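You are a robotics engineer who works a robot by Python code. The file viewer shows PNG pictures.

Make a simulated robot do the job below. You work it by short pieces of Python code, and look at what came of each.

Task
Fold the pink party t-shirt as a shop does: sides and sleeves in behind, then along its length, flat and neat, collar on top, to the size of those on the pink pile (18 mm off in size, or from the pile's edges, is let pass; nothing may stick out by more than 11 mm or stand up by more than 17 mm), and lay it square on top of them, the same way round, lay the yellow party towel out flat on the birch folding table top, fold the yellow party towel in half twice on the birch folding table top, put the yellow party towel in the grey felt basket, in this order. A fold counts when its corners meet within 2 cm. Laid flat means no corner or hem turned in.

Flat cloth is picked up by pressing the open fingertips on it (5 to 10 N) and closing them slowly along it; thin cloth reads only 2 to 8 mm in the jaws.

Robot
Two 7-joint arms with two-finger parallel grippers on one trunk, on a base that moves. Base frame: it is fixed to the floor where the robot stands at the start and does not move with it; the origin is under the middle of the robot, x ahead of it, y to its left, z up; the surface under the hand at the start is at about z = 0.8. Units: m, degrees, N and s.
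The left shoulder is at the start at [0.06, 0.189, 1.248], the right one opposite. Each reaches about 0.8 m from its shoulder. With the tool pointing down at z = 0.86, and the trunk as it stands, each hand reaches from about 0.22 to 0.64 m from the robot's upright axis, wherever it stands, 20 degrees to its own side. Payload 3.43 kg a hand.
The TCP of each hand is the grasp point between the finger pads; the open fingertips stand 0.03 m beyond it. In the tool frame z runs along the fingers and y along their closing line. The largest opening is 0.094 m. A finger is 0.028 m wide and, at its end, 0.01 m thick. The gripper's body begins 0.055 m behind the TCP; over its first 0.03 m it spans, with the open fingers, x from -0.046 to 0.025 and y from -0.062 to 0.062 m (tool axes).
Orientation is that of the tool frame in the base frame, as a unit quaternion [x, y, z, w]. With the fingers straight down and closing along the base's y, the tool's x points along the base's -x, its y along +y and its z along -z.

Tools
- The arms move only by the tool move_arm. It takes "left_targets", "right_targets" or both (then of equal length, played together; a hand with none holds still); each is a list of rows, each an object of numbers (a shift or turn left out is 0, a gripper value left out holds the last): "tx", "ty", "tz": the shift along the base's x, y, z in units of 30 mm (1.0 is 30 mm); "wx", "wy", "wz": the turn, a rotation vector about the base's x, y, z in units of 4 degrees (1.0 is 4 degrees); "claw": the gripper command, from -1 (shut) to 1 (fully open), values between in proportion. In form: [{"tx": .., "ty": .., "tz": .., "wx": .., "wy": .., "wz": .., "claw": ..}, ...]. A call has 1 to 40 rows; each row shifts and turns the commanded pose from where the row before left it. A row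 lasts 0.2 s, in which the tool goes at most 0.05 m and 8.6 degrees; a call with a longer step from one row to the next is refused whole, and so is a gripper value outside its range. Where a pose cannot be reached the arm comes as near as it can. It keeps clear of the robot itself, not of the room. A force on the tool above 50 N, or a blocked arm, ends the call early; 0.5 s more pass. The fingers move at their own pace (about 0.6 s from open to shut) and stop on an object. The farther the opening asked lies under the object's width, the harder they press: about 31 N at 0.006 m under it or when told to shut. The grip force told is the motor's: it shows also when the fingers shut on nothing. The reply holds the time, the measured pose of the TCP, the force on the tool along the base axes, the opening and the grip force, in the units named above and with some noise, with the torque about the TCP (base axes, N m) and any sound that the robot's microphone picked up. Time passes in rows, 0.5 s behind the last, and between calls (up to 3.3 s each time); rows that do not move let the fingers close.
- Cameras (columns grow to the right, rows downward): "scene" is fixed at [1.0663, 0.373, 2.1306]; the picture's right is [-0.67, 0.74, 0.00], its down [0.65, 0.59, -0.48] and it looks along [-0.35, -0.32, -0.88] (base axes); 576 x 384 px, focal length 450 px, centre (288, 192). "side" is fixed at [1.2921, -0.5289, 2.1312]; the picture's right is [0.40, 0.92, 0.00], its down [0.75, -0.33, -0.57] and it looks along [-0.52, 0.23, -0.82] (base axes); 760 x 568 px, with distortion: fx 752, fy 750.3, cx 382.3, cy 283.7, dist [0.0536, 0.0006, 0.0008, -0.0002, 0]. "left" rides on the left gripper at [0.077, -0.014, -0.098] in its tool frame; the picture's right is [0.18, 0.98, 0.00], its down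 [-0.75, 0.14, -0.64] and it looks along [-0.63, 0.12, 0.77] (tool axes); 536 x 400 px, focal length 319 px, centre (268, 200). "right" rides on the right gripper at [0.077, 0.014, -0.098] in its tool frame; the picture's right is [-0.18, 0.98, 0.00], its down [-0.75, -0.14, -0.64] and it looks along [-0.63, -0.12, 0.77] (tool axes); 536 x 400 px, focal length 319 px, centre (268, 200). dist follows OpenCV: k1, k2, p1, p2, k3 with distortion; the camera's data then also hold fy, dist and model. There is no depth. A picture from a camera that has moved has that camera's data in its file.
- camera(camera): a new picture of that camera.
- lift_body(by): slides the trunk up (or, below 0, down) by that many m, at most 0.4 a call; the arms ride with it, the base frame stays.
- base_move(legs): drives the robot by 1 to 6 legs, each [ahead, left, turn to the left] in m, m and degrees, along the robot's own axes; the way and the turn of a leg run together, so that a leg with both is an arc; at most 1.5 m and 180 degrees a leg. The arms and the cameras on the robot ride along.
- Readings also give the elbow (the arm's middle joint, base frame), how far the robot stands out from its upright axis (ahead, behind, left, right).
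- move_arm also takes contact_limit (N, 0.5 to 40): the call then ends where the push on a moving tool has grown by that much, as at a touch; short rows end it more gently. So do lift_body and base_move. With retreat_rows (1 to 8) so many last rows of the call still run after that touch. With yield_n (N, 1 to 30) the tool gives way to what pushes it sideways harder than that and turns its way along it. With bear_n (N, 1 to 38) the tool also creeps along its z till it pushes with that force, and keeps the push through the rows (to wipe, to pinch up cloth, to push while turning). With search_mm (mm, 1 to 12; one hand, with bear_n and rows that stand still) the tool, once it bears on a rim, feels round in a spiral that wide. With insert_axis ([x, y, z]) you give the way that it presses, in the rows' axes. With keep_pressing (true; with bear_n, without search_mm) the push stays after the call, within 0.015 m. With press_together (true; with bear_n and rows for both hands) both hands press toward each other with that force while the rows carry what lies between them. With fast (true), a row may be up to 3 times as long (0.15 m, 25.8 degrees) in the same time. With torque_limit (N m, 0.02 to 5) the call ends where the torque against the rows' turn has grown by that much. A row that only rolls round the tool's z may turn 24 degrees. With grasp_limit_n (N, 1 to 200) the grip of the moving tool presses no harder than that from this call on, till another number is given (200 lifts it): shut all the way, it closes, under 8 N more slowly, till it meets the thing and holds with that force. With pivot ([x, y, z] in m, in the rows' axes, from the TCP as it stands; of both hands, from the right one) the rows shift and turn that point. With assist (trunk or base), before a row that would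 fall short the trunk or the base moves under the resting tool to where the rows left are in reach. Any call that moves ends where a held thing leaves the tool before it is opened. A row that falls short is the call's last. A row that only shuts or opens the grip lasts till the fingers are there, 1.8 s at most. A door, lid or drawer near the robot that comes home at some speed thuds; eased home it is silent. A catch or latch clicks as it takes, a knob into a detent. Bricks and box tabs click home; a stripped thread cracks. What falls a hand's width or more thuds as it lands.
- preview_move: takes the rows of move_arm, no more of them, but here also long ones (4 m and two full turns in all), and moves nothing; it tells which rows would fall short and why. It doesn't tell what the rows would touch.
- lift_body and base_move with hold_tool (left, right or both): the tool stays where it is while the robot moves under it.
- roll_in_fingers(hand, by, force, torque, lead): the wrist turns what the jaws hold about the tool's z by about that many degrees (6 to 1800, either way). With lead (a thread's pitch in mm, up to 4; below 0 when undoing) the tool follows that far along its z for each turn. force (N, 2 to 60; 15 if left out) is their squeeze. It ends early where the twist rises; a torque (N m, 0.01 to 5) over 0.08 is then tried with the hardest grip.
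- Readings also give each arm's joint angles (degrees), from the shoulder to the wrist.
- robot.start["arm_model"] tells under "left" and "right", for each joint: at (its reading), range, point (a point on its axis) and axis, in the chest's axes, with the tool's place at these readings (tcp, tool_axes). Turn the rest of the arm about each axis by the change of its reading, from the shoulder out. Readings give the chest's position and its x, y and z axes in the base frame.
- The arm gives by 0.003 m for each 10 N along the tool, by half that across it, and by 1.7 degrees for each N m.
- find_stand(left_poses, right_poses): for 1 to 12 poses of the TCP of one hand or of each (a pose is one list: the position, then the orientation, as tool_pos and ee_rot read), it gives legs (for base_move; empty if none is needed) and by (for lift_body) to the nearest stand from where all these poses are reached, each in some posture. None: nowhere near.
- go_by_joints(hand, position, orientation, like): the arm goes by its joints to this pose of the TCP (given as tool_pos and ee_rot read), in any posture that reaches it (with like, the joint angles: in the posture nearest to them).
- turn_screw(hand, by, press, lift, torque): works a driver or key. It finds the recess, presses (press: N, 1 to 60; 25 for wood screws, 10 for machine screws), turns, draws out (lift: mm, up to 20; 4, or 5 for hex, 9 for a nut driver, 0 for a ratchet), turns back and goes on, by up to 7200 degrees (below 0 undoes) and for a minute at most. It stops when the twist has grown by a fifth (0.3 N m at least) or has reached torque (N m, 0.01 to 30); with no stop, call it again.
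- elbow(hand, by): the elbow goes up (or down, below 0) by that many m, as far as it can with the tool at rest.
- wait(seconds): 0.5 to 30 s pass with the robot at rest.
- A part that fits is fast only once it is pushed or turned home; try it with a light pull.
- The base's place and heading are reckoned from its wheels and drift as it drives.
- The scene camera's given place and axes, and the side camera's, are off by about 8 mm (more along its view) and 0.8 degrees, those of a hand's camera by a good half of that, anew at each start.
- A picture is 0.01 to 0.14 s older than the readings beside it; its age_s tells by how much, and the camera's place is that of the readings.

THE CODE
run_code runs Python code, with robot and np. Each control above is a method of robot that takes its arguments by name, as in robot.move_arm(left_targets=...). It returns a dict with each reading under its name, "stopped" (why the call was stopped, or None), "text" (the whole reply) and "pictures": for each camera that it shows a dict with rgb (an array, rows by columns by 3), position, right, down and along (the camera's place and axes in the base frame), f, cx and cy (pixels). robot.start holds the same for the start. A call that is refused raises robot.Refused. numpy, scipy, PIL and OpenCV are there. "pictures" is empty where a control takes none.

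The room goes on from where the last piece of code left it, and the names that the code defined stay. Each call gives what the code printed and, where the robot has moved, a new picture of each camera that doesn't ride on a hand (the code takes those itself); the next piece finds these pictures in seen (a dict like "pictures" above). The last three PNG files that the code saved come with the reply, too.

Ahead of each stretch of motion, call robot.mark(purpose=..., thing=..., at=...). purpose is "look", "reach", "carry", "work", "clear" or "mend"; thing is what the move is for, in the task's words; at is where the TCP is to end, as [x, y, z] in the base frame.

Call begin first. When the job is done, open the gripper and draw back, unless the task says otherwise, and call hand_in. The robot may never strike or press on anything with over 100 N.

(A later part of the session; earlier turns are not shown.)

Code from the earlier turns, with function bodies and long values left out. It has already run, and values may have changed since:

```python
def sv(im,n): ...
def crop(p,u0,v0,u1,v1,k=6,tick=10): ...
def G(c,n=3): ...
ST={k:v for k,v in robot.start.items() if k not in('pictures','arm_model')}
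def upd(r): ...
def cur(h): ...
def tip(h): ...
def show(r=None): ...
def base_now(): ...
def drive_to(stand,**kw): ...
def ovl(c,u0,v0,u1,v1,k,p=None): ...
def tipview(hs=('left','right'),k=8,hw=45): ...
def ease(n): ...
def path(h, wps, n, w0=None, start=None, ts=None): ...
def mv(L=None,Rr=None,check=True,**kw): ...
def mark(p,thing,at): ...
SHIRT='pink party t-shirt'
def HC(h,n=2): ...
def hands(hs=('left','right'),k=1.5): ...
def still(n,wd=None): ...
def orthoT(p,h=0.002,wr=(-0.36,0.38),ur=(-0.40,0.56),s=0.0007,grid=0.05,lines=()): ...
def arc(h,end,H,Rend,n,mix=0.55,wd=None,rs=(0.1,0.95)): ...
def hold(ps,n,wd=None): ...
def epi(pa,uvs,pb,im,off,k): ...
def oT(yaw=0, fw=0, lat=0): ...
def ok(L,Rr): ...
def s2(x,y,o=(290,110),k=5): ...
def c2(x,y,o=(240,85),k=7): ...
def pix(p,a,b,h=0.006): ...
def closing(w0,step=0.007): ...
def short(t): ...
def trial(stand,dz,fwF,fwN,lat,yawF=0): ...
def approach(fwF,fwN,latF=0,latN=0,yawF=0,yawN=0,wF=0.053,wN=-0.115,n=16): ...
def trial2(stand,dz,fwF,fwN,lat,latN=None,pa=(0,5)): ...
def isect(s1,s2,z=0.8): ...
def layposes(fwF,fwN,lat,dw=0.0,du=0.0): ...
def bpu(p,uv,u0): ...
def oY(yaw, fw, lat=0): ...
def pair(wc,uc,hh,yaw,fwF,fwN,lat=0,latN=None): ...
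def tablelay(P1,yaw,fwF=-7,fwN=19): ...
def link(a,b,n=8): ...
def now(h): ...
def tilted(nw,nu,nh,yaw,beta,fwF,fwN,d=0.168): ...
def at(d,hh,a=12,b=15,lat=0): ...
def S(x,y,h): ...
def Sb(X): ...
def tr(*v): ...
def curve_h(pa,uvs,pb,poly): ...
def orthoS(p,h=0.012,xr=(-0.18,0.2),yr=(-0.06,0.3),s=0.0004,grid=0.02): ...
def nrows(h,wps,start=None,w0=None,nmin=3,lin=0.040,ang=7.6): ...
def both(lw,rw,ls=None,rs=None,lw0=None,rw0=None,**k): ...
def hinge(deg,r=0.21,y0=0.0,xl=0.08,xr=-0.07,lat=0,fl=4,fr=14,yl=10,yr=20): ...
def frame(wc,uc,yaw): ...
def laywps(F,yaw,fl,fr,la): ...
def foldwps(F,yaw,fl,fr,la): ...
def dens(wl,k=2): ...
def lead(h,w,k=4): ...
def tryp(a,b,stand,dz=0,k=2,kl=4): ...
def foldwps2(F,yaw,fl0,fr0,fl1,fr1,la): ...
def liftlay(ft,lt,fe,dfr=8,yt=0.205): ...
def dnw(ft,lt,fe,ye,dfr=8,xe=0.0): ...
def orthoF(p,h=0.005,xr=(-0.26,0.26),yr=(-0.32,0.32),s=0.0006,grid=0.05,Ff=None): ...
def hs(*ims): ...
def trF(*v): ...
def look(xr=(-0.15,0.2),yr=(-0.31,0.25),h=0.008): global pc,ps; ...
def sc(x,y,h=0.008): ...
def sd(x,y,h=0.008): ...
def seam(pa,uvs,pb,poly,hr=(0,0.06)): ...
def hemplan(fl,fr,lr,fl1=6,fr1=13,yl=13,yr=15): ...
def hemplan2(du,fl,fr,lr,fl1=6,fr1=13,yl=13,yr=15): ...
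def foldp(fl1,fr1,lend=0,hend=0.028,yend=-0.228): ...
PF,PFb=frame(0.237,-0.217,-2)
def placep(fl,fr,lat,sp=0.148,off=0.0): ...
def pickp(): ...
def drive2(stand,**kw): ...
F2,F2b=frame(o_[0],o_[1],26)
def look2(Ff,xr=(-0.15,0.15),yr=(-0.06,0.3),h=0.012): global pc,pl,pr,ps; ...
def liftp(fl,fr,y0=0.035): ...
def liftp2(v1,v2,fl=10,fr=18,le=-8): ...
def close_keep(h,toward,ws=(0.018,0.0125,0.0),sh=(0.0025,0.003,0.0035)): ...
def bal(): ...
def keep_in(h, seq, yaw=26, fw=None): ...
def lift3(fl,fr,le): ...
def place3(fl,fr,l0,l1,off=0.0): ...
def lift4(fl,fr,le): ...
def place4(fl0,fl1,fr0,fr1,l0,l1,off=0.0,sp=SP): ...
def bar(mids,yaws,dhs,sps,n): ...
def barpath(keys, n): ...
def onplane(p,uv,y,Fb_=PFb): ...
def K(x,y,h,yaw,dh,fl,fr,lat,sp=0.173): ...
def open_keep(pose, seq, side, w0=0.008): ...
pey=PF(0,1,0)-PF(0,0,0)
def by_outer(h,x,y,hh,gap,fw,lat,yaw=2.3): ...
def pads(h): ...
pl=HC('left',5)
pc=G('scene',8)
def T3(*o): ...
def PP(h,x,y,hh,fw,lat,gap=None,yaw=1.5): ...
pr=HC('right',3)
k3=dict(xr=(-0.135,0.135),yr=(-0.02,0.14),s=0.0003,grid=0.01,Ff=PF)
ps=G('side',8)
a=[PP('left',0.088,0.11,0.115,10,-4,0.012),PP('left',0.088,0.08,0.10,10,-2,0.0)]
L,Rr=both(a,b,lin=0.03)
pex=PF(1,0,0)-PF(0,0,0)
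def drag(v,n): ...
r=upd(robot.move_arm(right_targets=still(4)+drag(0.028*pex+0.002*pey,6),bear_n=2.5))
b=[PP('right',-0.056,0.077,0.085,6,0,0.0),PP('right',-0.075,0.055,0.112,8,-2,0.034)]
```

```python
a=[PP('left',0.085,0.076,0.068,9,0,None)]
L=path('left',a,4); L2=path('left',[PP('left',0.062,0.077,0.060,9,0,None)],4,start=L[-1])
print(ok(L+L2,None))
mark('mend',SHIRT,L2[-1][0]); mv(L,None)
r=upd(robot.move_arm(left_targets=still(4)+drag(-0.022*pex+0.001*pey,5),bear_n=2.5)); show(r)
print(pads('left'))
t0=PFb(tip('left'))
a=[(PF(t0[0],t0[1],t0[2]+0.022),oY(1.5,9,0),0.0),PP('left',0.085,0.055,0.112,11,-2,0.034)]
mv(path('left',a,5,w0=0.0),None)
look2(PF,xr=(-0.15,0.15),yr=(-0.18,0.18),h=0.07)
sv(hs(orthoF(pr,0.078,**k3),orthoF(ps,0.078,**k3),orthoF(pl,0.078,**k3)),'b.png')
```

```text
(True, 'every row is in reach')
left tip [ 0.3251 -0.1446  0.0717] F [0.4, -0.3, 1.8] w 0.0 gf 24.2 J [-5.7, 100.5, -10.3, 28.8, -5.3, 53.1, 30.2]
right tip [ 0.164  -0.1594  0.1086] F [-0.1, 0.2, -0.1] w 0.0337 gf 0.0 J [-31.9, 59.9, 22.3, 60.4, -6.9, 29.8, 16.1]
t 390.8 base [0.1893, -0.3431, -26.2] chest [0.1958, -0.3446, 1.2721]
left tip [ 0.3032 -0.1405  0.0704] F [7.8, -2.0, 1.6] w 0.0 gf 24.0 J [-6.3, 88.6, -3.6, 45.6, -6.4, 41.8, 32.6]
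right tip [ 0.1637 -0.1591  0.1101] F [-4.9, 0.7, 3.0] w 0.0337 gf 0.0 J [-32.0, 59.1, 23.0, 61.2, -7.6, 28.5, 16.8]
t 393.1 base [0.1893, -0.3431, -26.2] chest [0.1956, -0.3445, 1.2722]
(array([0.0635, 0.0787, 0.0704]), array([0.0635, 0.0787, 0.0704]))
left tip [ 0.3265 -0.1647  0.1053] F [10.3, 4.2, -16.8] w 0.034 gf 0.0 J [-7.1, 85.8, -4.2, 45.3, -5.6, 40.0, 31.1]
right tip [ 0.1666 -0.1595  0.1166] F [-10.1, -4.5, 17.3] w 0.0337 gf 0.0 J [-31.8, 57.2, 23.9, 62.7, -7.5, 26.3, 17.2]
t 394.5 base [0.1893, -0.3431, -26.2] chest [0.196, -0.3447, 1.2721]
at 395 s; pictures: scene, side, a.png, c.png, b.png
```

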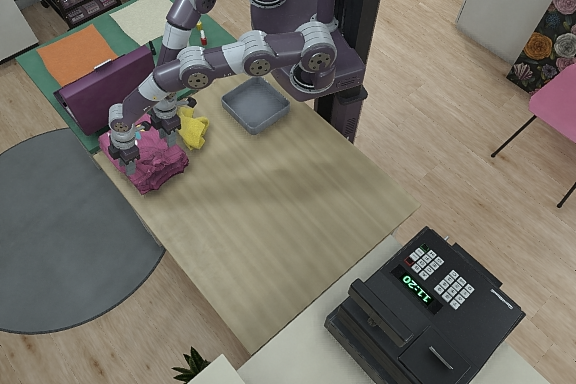

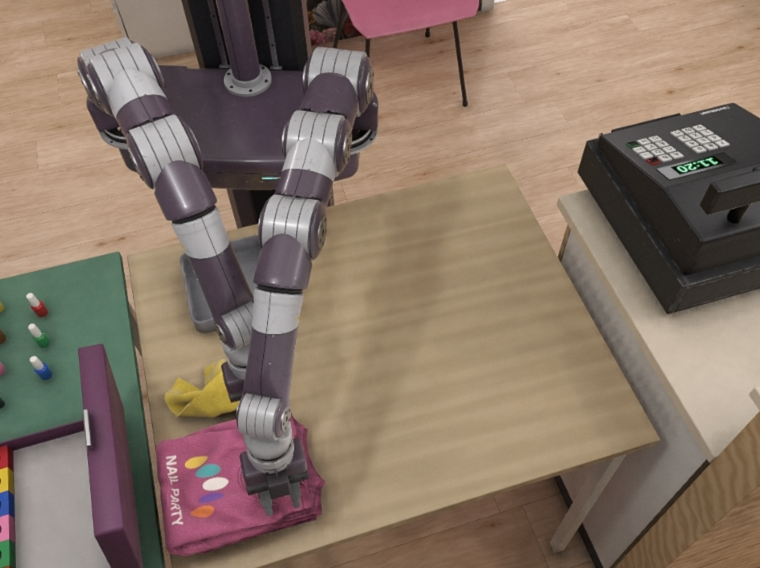

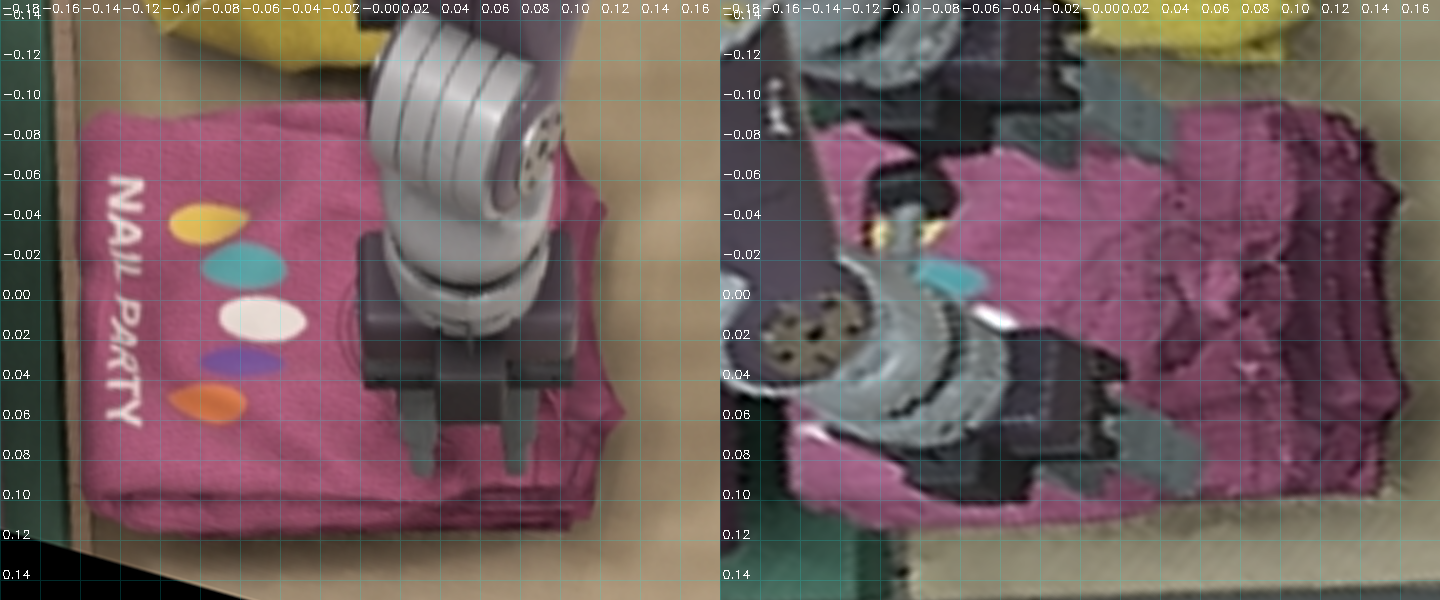

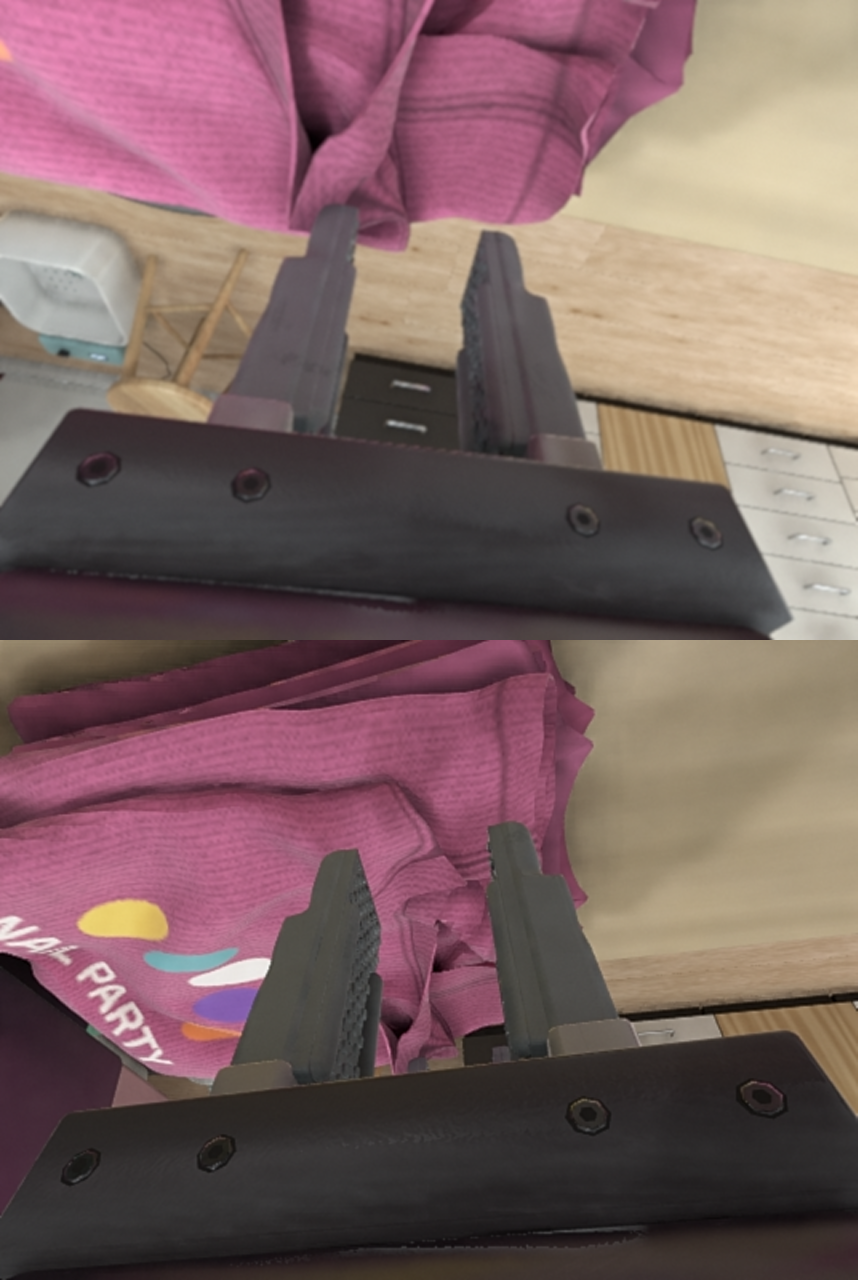

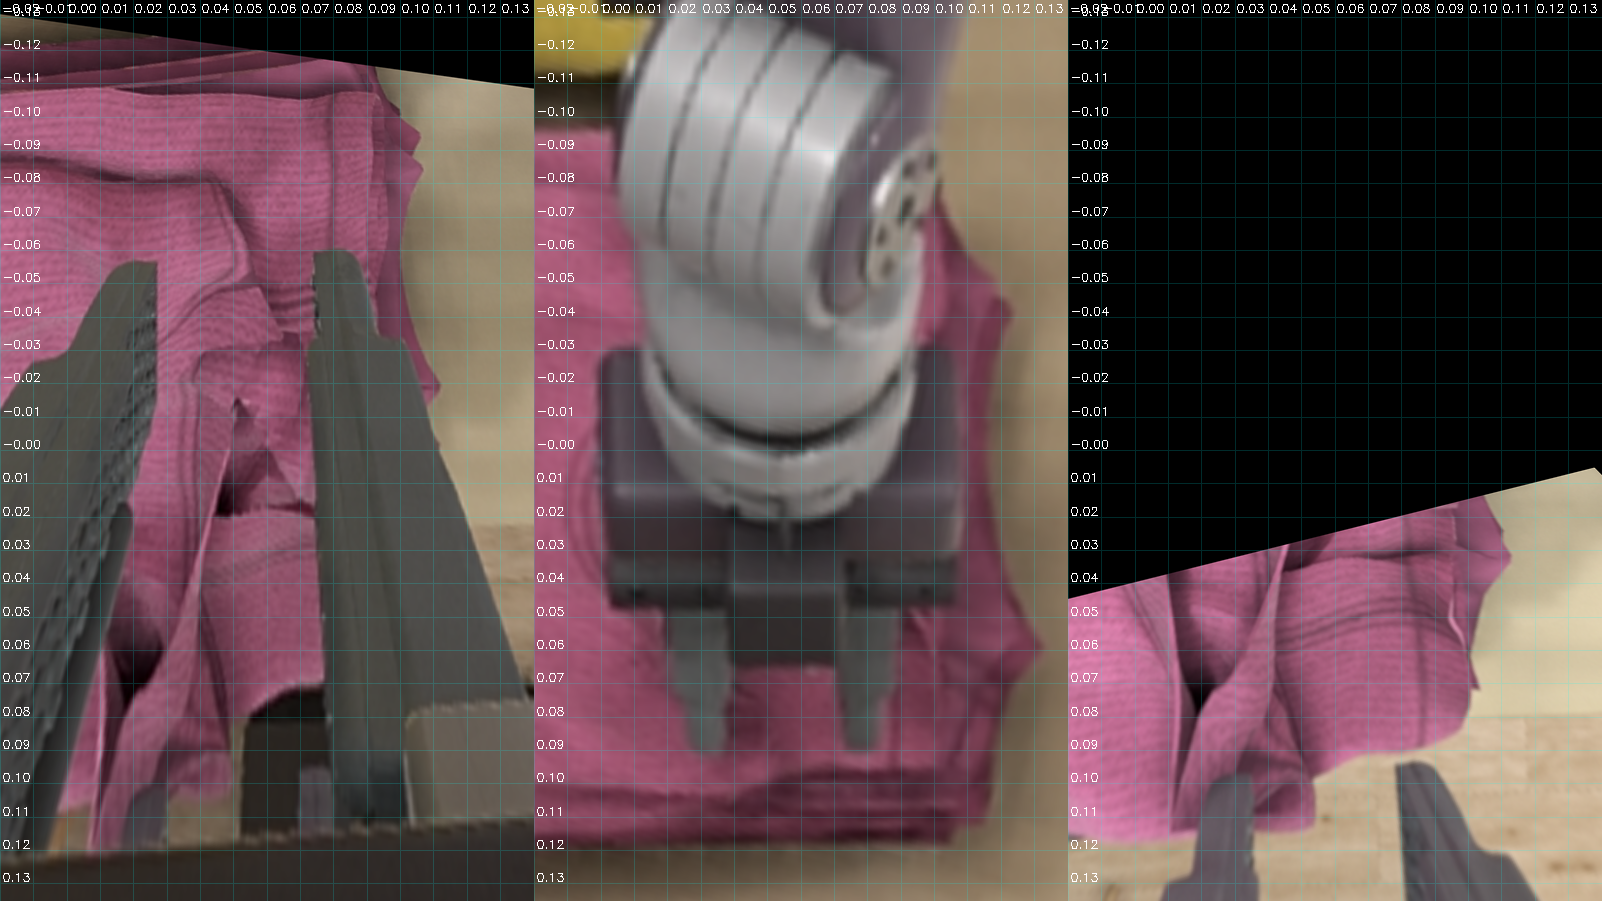

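```python
d1=(-0.010*pex+np.array([0,0,0.010]))/0.03; d2=(-0.014*pex+np.array([0,0,0.002]))/0.03
rows=[dict(tx=float(d1[0]),ty=float(d1[1]),tz=float(d1[2])),dict(tx=float(d2[0]),ty=float(d2[1]),tz=float(d2[2]))]
mark('mend','hands touching',tip('right')-0.024*pex)
r=upd(robot.move_arm(right_targets=rows)); show(r); print(pads('left'),pads('right'))
look2(PF,xr=(-0.15,0.15),yr=(-0.18,0.18),h=0.07)
sv(hs(orthoF(pr,0.078,**k3),orthoF(pc,0.078,**k3),orthoF(pl,0.078,**k3)),'b.png')
```

```text
left tip [ 0.323  -0.1658  0.1141] F [0.4, -0.1, 0.6] w 0.034 gf 0.1 J [-7.3, 86.8, -5.7, 43.0, -4.8, 45.0, 31.8]
right tip [ 0.1394 -0.1577  0.1207] F [-0.1, 0.0, 0.0] w 0.0337 gf 0.1 J [-32.7, 53.1, 26.1, 67.5, -8.1, 26.0, 18.2]
t 395.9 base [0.1893, -0.3431, -26.2] chest [0.1957, -0.3446, 1.2721]
(array([0.0851, 0.0372, 0.1148]), array([0.0832, 0.0711, 0.1134])) (array([-0.0987,  0.0391,  0.1213]), array([-0.1006,  0.0727,  0.1201]))
at 396 s; pictures: scene, side, a.png, c.png, b.png
```

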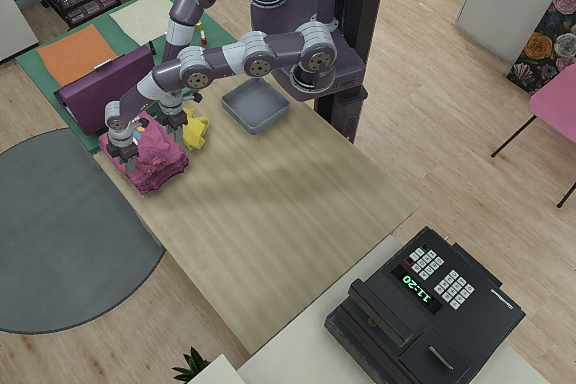

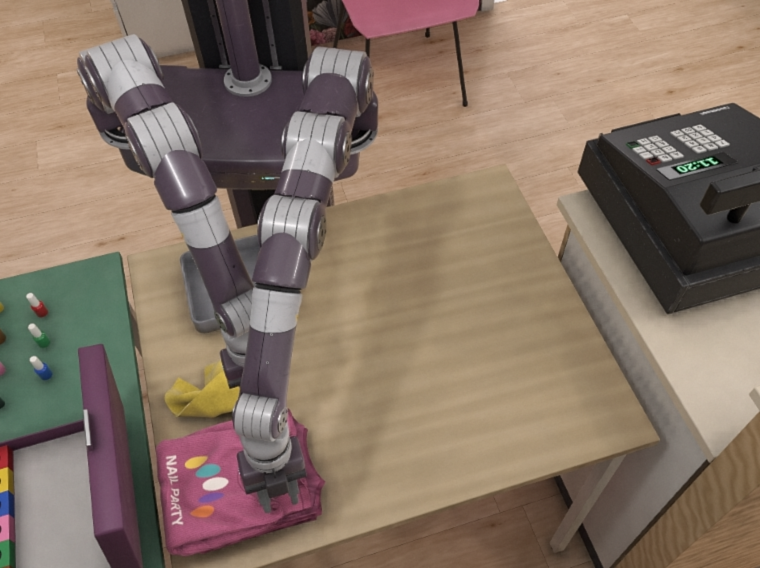

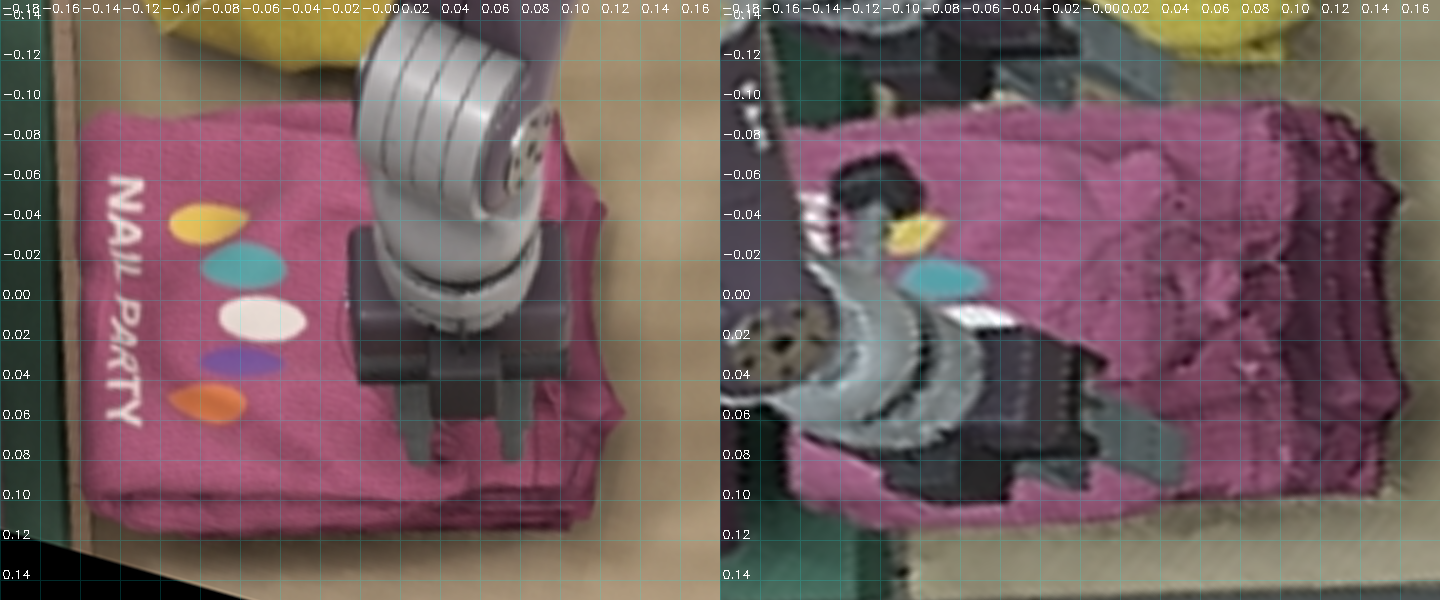

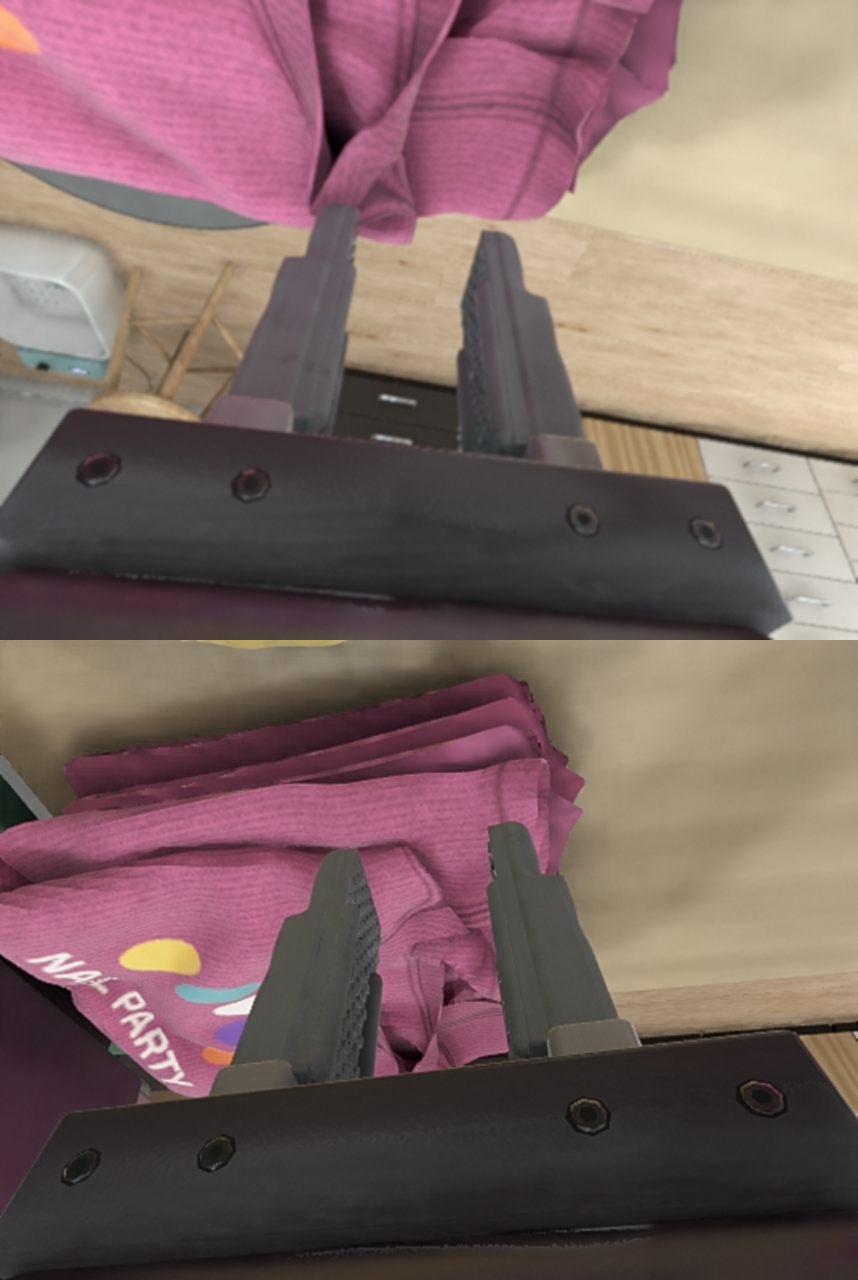

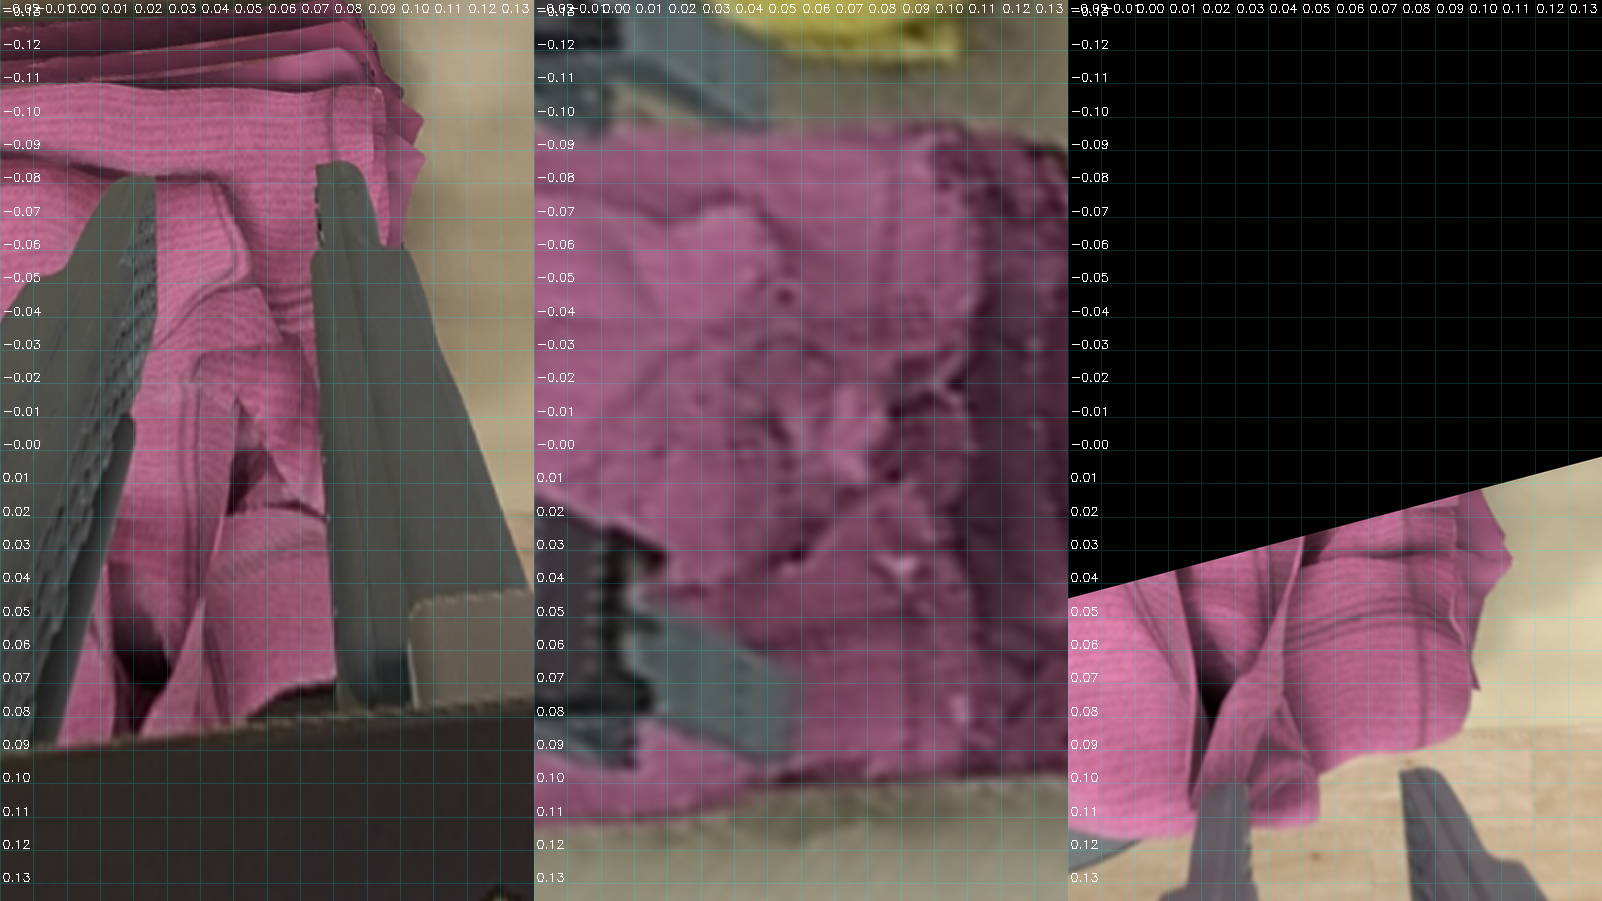

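```python
def _sd(P,pose):
    # distance from points to the hand's body at that pose
    tp,R=pose[:2]; q=R.inv().apply(P-(tp-R.apply([0,0,0.03])))
    def box(c,hw): d=np.abs(q-c)-hw; return np.linalg.norm(np.maximum(d,0),axis=1)+np.minimum(d.max(1),0)
    return np.minimum.reduce([box(np.array([-0.0105,0,-0.085]),np.array([0.0375,0.062,0.03])),box(np.array([0,0,-0.185]),np.array([0.046,0.046,0.07])),box(np.array([0,0,-0.012]),np.array([0.016,0.05,0.043]))])
def _pts(h,pose):
    tp,R=pose[:2]; s=-1 if h=='left' else 1
    cam=np.array([[0.087,0.016*s,-0.110],[0.08,0.012*s,-0.135]]); body=np.array([[x,y,z] for x in(-0.048,0.027) for y in(-0.062,0,0.062) for z in(-0.055,-0.115)]+[[0,0,-0.16],[0,0,-0.21]])
    rad=np.r_[0.024,0.016,np.zeros(12),0.046,0.05]
    return tp-R.apply([0,0,0.03])+R.apply(np.vstack([cam,body])),rad
def gap2(l,r_):
    Pl,rl=_pts('left',l); Pr,rr=_pts('right',r_)
    d=np.linalg.norm(Pl[:,None]-Pr[None],axis=2)-rl[:,None]-rr[None]
    return float(min((_sd(Pl,r_)-rl).min(),(_sd(Pr,l)-rr).min(),d.min()))
print('first touch',gap2((PF(0.0635,0.0787,0.0704),oY(1.5,9,0)),(PF(-0.075,0.055,0.110),oY(1.5,8,-2))))
print('pressed',gap2((PF(0.0875,0.055,0.1053),oY(1.5,11,-2)),(PF(-0.072,0.055,0.1166),oY(1.5,8,-2))))
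print('sweep (free)',gap2((PF(0.076,0.08,0.083),oY(2.3,10,-14)),(PF(-0.087,0.07,0.078),oY(2.3,11,-14))))
print('near drag (free)',gap2((PF(0.088,0.08,0.103),oY(1.5,10,-2)),(PF(-0.055,0.077,0.063),oY(1.5,6,0))))
print('table (free)',gap2((F2(0.0795,0.037,0.008),oY(26,-4,12)),(F2(-0.072,0.042,0.004),oY(26,6,12))))
print('now',gap2((tip('left'),cur('left')[1]),(tip('right'),cur('right')[1])))
for fr in (14,18,22,26): print(fr,gap2(PP('left',0.086,0.04,0.074,11,-2),PP('right',-0.063,0.04,0.072,fr,-2)))
_mv0=mv
def mv(L=None,Rr=None,check=True,mingap=0.006,**kw):
    n=len(L or Rr); l=L or [(tip('left'),cur('left')[1])]*n; r_=Rr or [(tip('right'),cur('right')[1])]*n
    g=[gap2(p,q) for p,q in zip(l,r_)]
    if min(g)<mingap: print('NOT MOVED: hands too near',np.round(g,3)); raise RuntimeError('gap')
    return _mv0(L,Rr,check,**kw)
```

```text
first touch -0.018726258392624588
pressed -0.010163643202601616
sweep (free) 0.0046641413311771796
near drag (free) -0.0202333635029334
table (free) 0.017303513843353158
now 0.014067811086537124
14 -0.005339461800711327
18 0.0026064014821286646
22 0.010188519657812117
26 0.017369890357496476
at 396 s; pictures: none, as the robot has not moved
```

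```python
mv.__defaults__=(None,None,True,0.0)
a=[PP('left',0.090,0.052,0.122,11,-2,0.042),PP('left',0.089,0.041,0.118,11,-2,0.048),PP('left',0.087,0.041,0.078,11,-2,0.048)]
b=[PP('right',-0.085,0.05,0.118,15,-2,0.038),PP('right',-0.068,0.043,0.104,20,-2,0.04),PP('right',-0.061,0.041,0.078,21,-2,0.04)]
L,Rr=both(a,b,lin=0.02,ang=5)
print(np.round([gap2(p,q) for p,q in zip(L,Rr)],3))
mark('reach',SHIRT,a[-1][0]); mv(L,Rr); print(pads('left'),pads('right'))
look2(PF,xr=(-0.15,0.15),yr=(-0.18,0.18),h=0.07)
```

```text
[0.021 0.019 0.012 0.008 0.007]
left tip [ 0.3255 -0.1787  0.0811] F [0.2, 0.2, 0.8] w 0.047 gf 0.1 J [-8.5, 103.5, -11.6, 22.3, -5.0, 55.0, 32.4]
right tip [ 0.1778 -0.1744  0.0747] F [-0.3, -0.3, 0.1] w 0.0388 gf 0.0 J [-30.8, 56.2, 37.3, 57.3, -31.7, 10.1, 39.7]
t 397.8 base [0.1893, -0.3431, -26.2] chest [0.1958, -0.3448, 1.2721]
(array([0.0884, 0.0179, 0.0818]), array([0.0858, 0.0648, 0.0804])) (array([-0.0597,  0.0212,  0.0753]), array([-0.0617,  0.0599,  0.0741]))
at 398 s; pictures: scene, side, a.png, c.png
```

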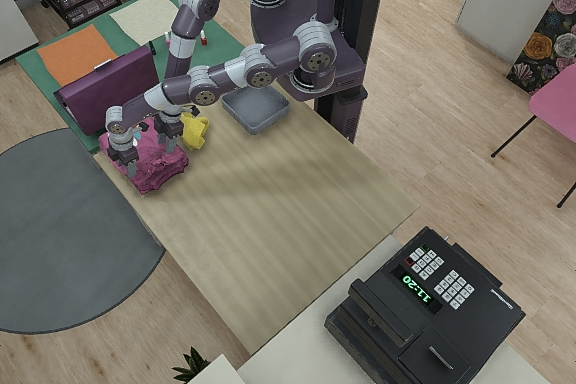

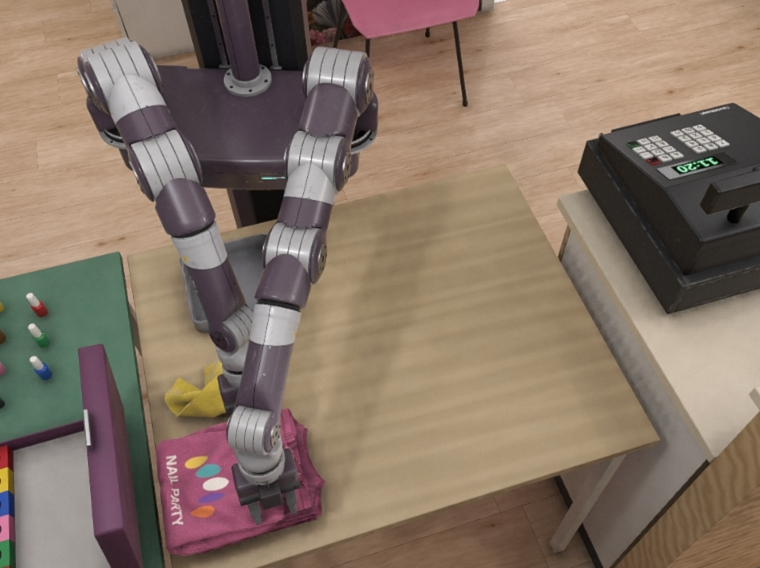

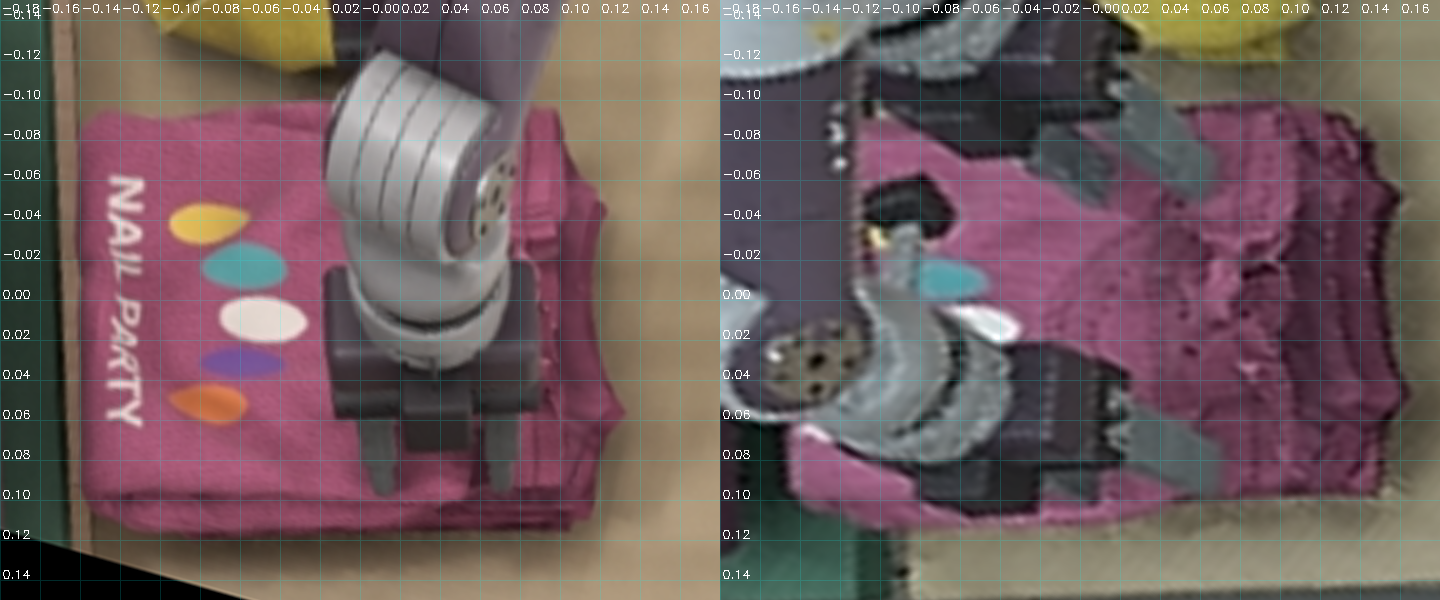

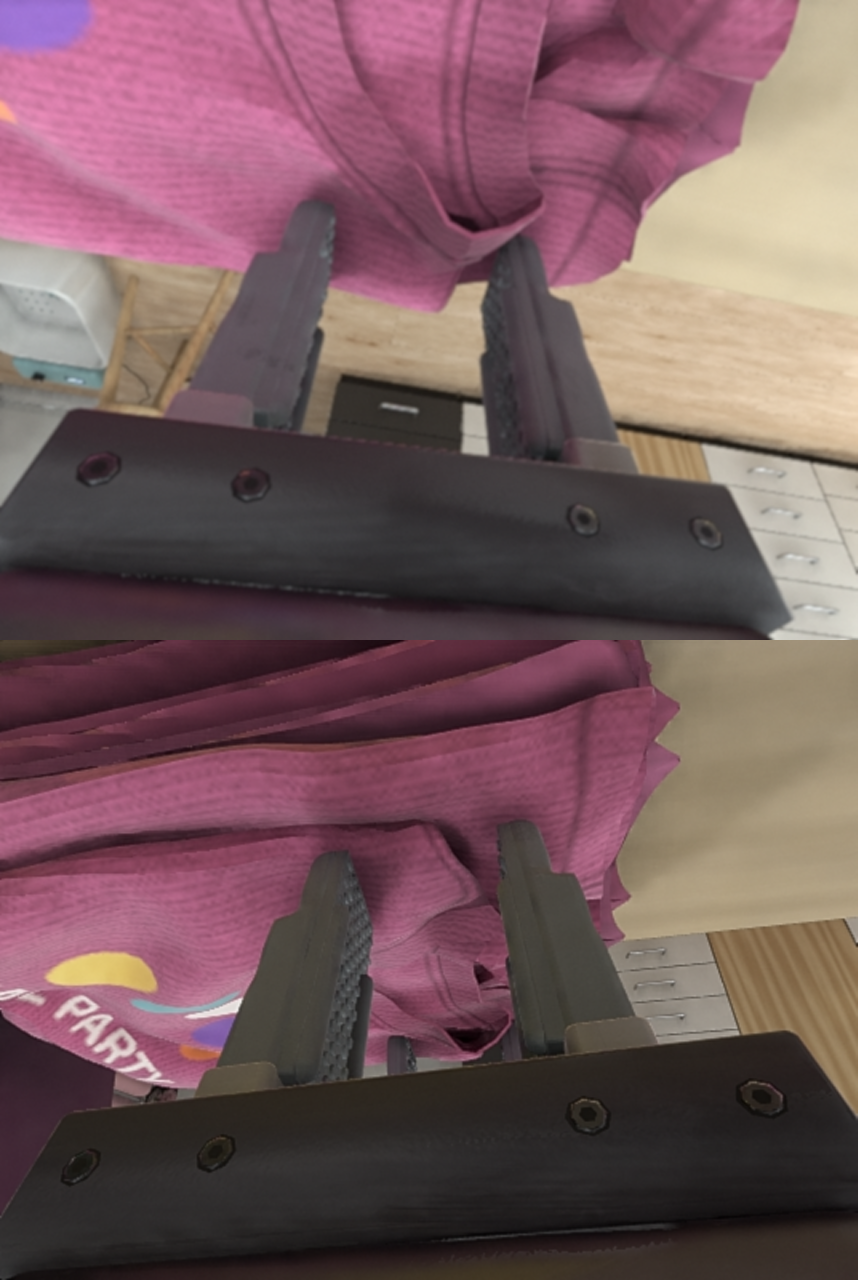

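```python
def closeseq(h,dz,ws,shift=0.0):
    p,R=tip(h)+np.array([0,0,dz]),cur(h)[1]; g0=ST[h+'_grip_width']; ax=R.apply([0,1,0]); ax*=np.sign(ax@pey)
    return [(p,R,None),(p,R,None)]+[(p+ax*shift*(g0-max(g,0.005))/2,R,g) for g in ws]
L=closeseq('left',-0.004,[0.039,0.031,0.024,0.017,0.012,0.0,0.0,0.0],0.3); Rr=closeseq('right',-0.004,[0.033,0.027,0.022,0.017,0.012,0.0,0.0,0.0],0.3)
mv(L,Rr,grasp_limit_n=14); print(pads('left'),pads('right'))
look2(PF,xr=(-0.15,0.15),yr=(-0.18,0.18),h=0.07)
```

```text
NOT MOVED: left hand would fall short: row 1 (row 1: joint 6 at its end (1 is at the shoulder); short by 0.005 m and 0.0 degrees; another posture of the arm reaches the last pose; with assist the robot looks for a place from which the rows are in reach)
Traceback (most recent call last):
  File "code179", line 5, in <module>
    mv(L,Rr,grasp_limit_n=14); print(pads('left'),pads('right'))
    ~~^^^^^^^^^^^^^^^^^^^^^^^
  File "code177", line 27, in mv
    return _mv0(L,Rr,check,**kw)
  File "code12", line 28, in mv
    print('NOT MOVED:',t); raise RuntimeError('preview')
                           ^^^^^^^^^^^^^^^^^^^^^^^^^^^^^
RuntimeError: preview
at 398 s; pictures: scene, side
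```

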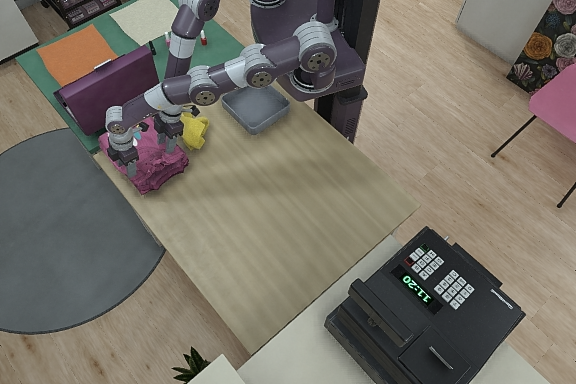

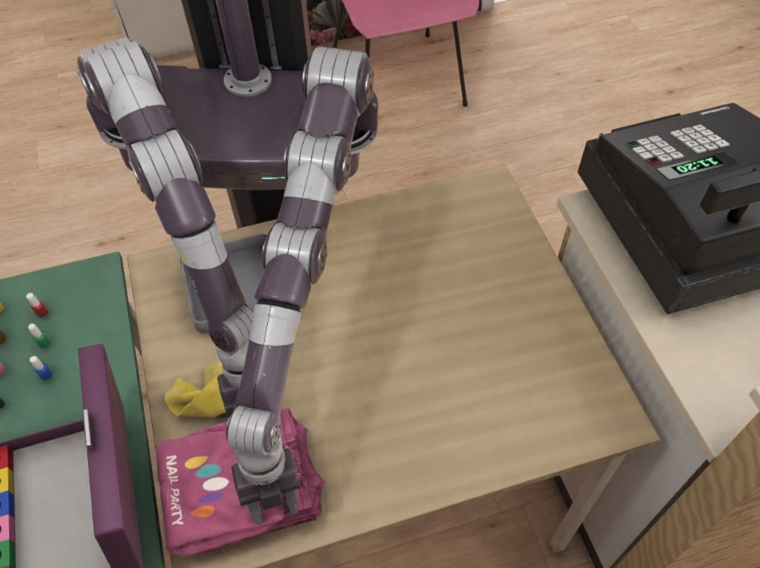

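```python
def closeseq(h,dz,ws,shift=0.0,R=None):
    p=tip(h)+np.array([0,0,dz]); R=R or cur(h)[1]; g0=ST[h+'_grip_width']; ax=R.apply([0,1,0]); ax*=np.sign(ax@pey)
    return [(p,R,None),(p,R,None)]+[(p+ax*shift*(g0-max(g,0.005))/2,R,g) for g in ws]
L=closeseq('left',-0.004,[0.039,0.031,0.024,0.017,0.012,0.0,0.0,0.0],0.3,oY(1.5,13,-2)); Rr=closeseq('right',-0.0035,[0.033,0.027,0.022,0.017,0.012,0.0,0.0,0.0],0.3,oY(1.5,22.5,-2))
mv(L,Rr,grasp_limit_n=14); print(pads('left'),pads('right'))
look2(PF,xr=(-0.15,0.15),yr=(-0.18,0.18),h=0.07)
```

```text
left tip [ 0.3262 -0.1737  0.0771] F [0.6, -0.8, 1.9] w 0.0056 gf 16.1 J [-8.2, 95.6, -6.3, 32.9, -6.3, 45.7, 33.6]
right tip [ 0.1782 -0.1695  0.0714] F [-0.4, -0.6, 0.9] w 0.0029 gf 16.2 J [-31.7, 54.5, 43.5, 52.0, -37.2, 10.1, 45.7]
t 401.4 base [0.1893, -0.3431, -26.2] chest [0.1956, -0.3448, 1.2721]
(array([0.0878, 0.0436, 0.0772]), array([0.0875, 0.0492, 0.077 ])) (array([-0.0603,  0.044 ,  0.0715]), array([-0.0605,  0.0469,  0.0713]))
at 401 s; pictures: scene, side, a.png, c.png
```

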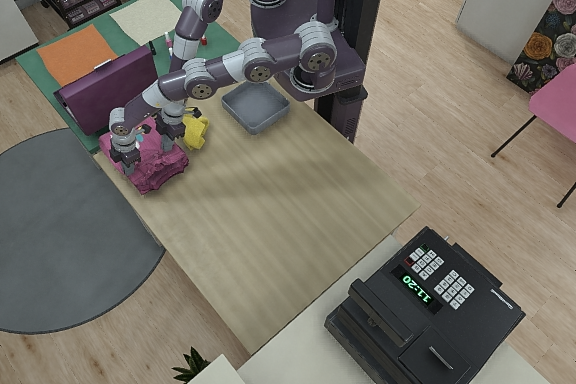

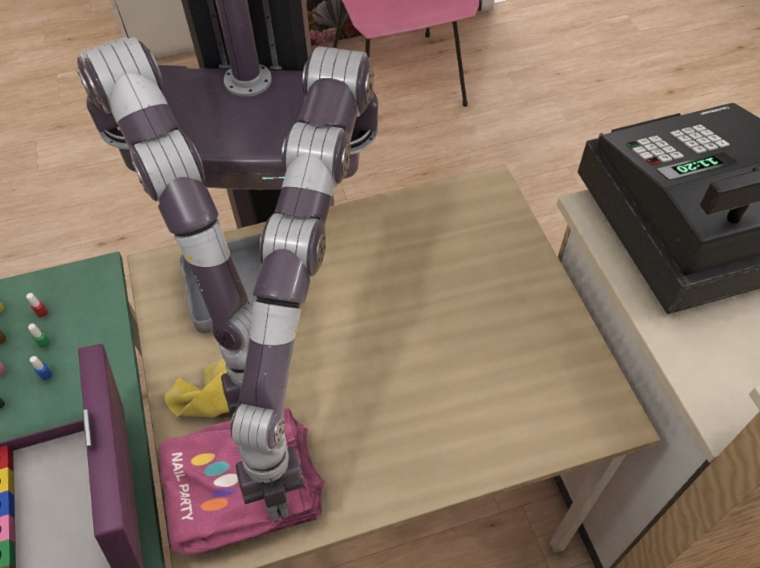

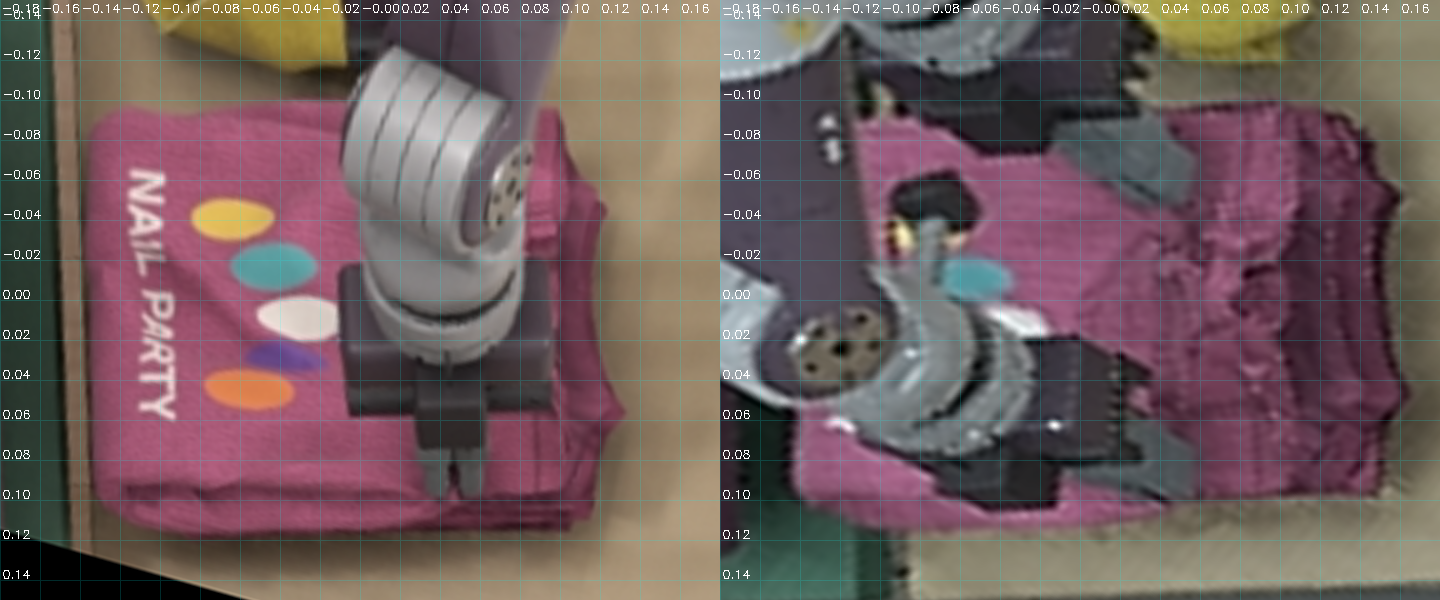

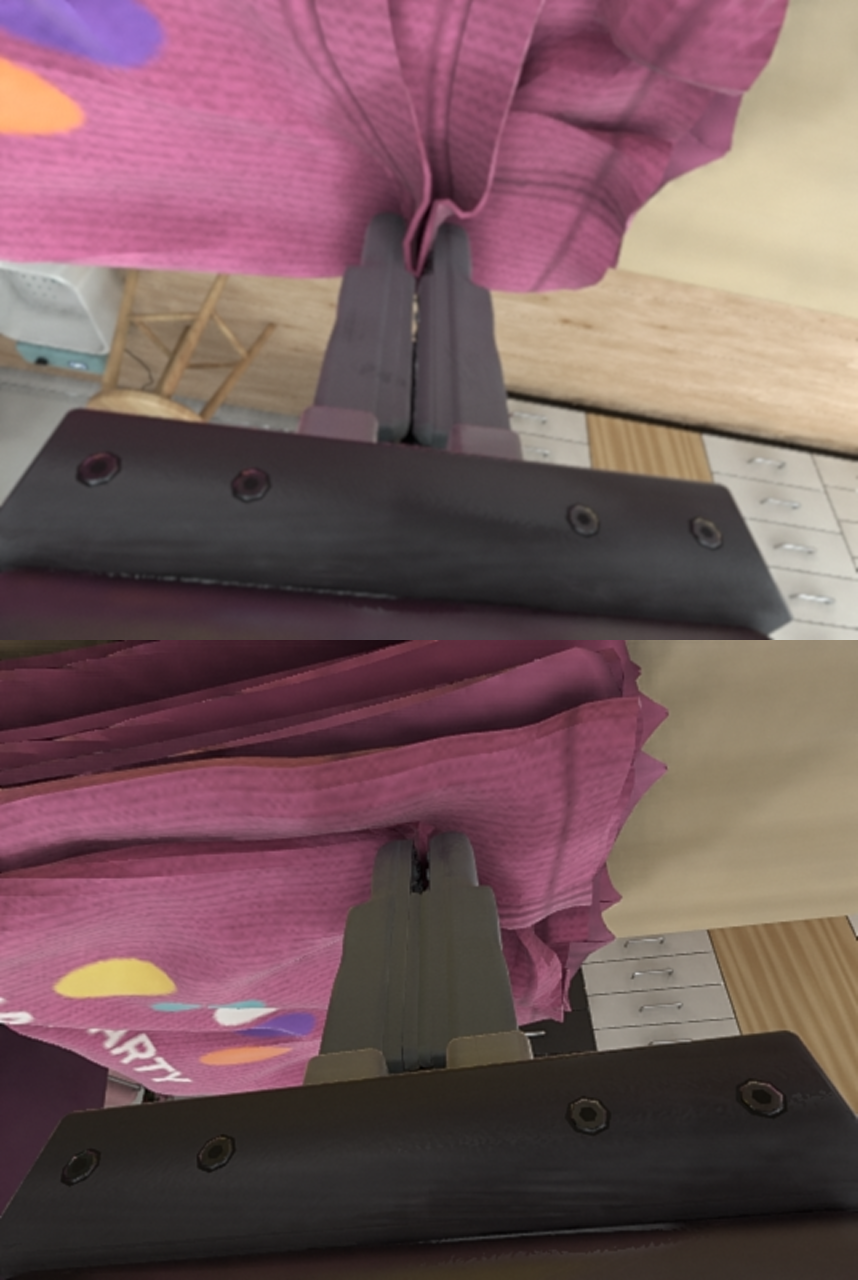

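```python
l0=PFb(tip('left')); r0=PFb(tip('right'))
a=[(PF(l0[0]-0.001,l0[1]+0.004,l0[2]+0.010),oY(1.5,12,-5),None),(PF(l0[0]-0.007,l0[1]+0.033,l0[2]+0.013),oY(2,10,-14),None)]
b=[(PF(r0[0]-0.002,r0[1]+0.004,r0[2]+0.010),oY(1.5,21,-5),None),(PF(r0[0]-0.020,r0[1]+0.028,r0[2]+0.013),oY(2,17,-14),None)]
L=path('left',a,7); Rr=path('right',b,7)
mark('mend',SHIRT,a[-1][0]); mv(L,Rr); print(pads('left'),pads('right'))
look2(PF,xr=(-0.15,0.15),yr=(-0.18,0.18),h=0.075)
```

```text
left tip [ 0.3201 -0.1393  0.0902] F [0.0, -0.4, 0.3] w 0.0053 gf 15.0 J [-0.5, 80.0, 3.1, 51.7, 16.6, 31.5, 9.6]
right tip [ 0.1589 -0.1403  0.0843] F [-0.3, -0.5, 0.4] w 0.0029 gf 15.8 J [-40.7, 55.9, 41.4, 47.5, -40.6, 29.2, 53.0]
t 403.7 base [0.1893, -0.3431, -26.2] chest [0.1959, -0.3442, 1.2721]
(array([0.0805, 0.078 , 0.0908]), array([0.0802, 0.0831, 0.0896])) (array([-0.0807,  0.0725,  0.0846]), array([-0.0808,  0.0753,  0.0839]))
at 404 s; pictures: scene, side, a.png, c.png
```

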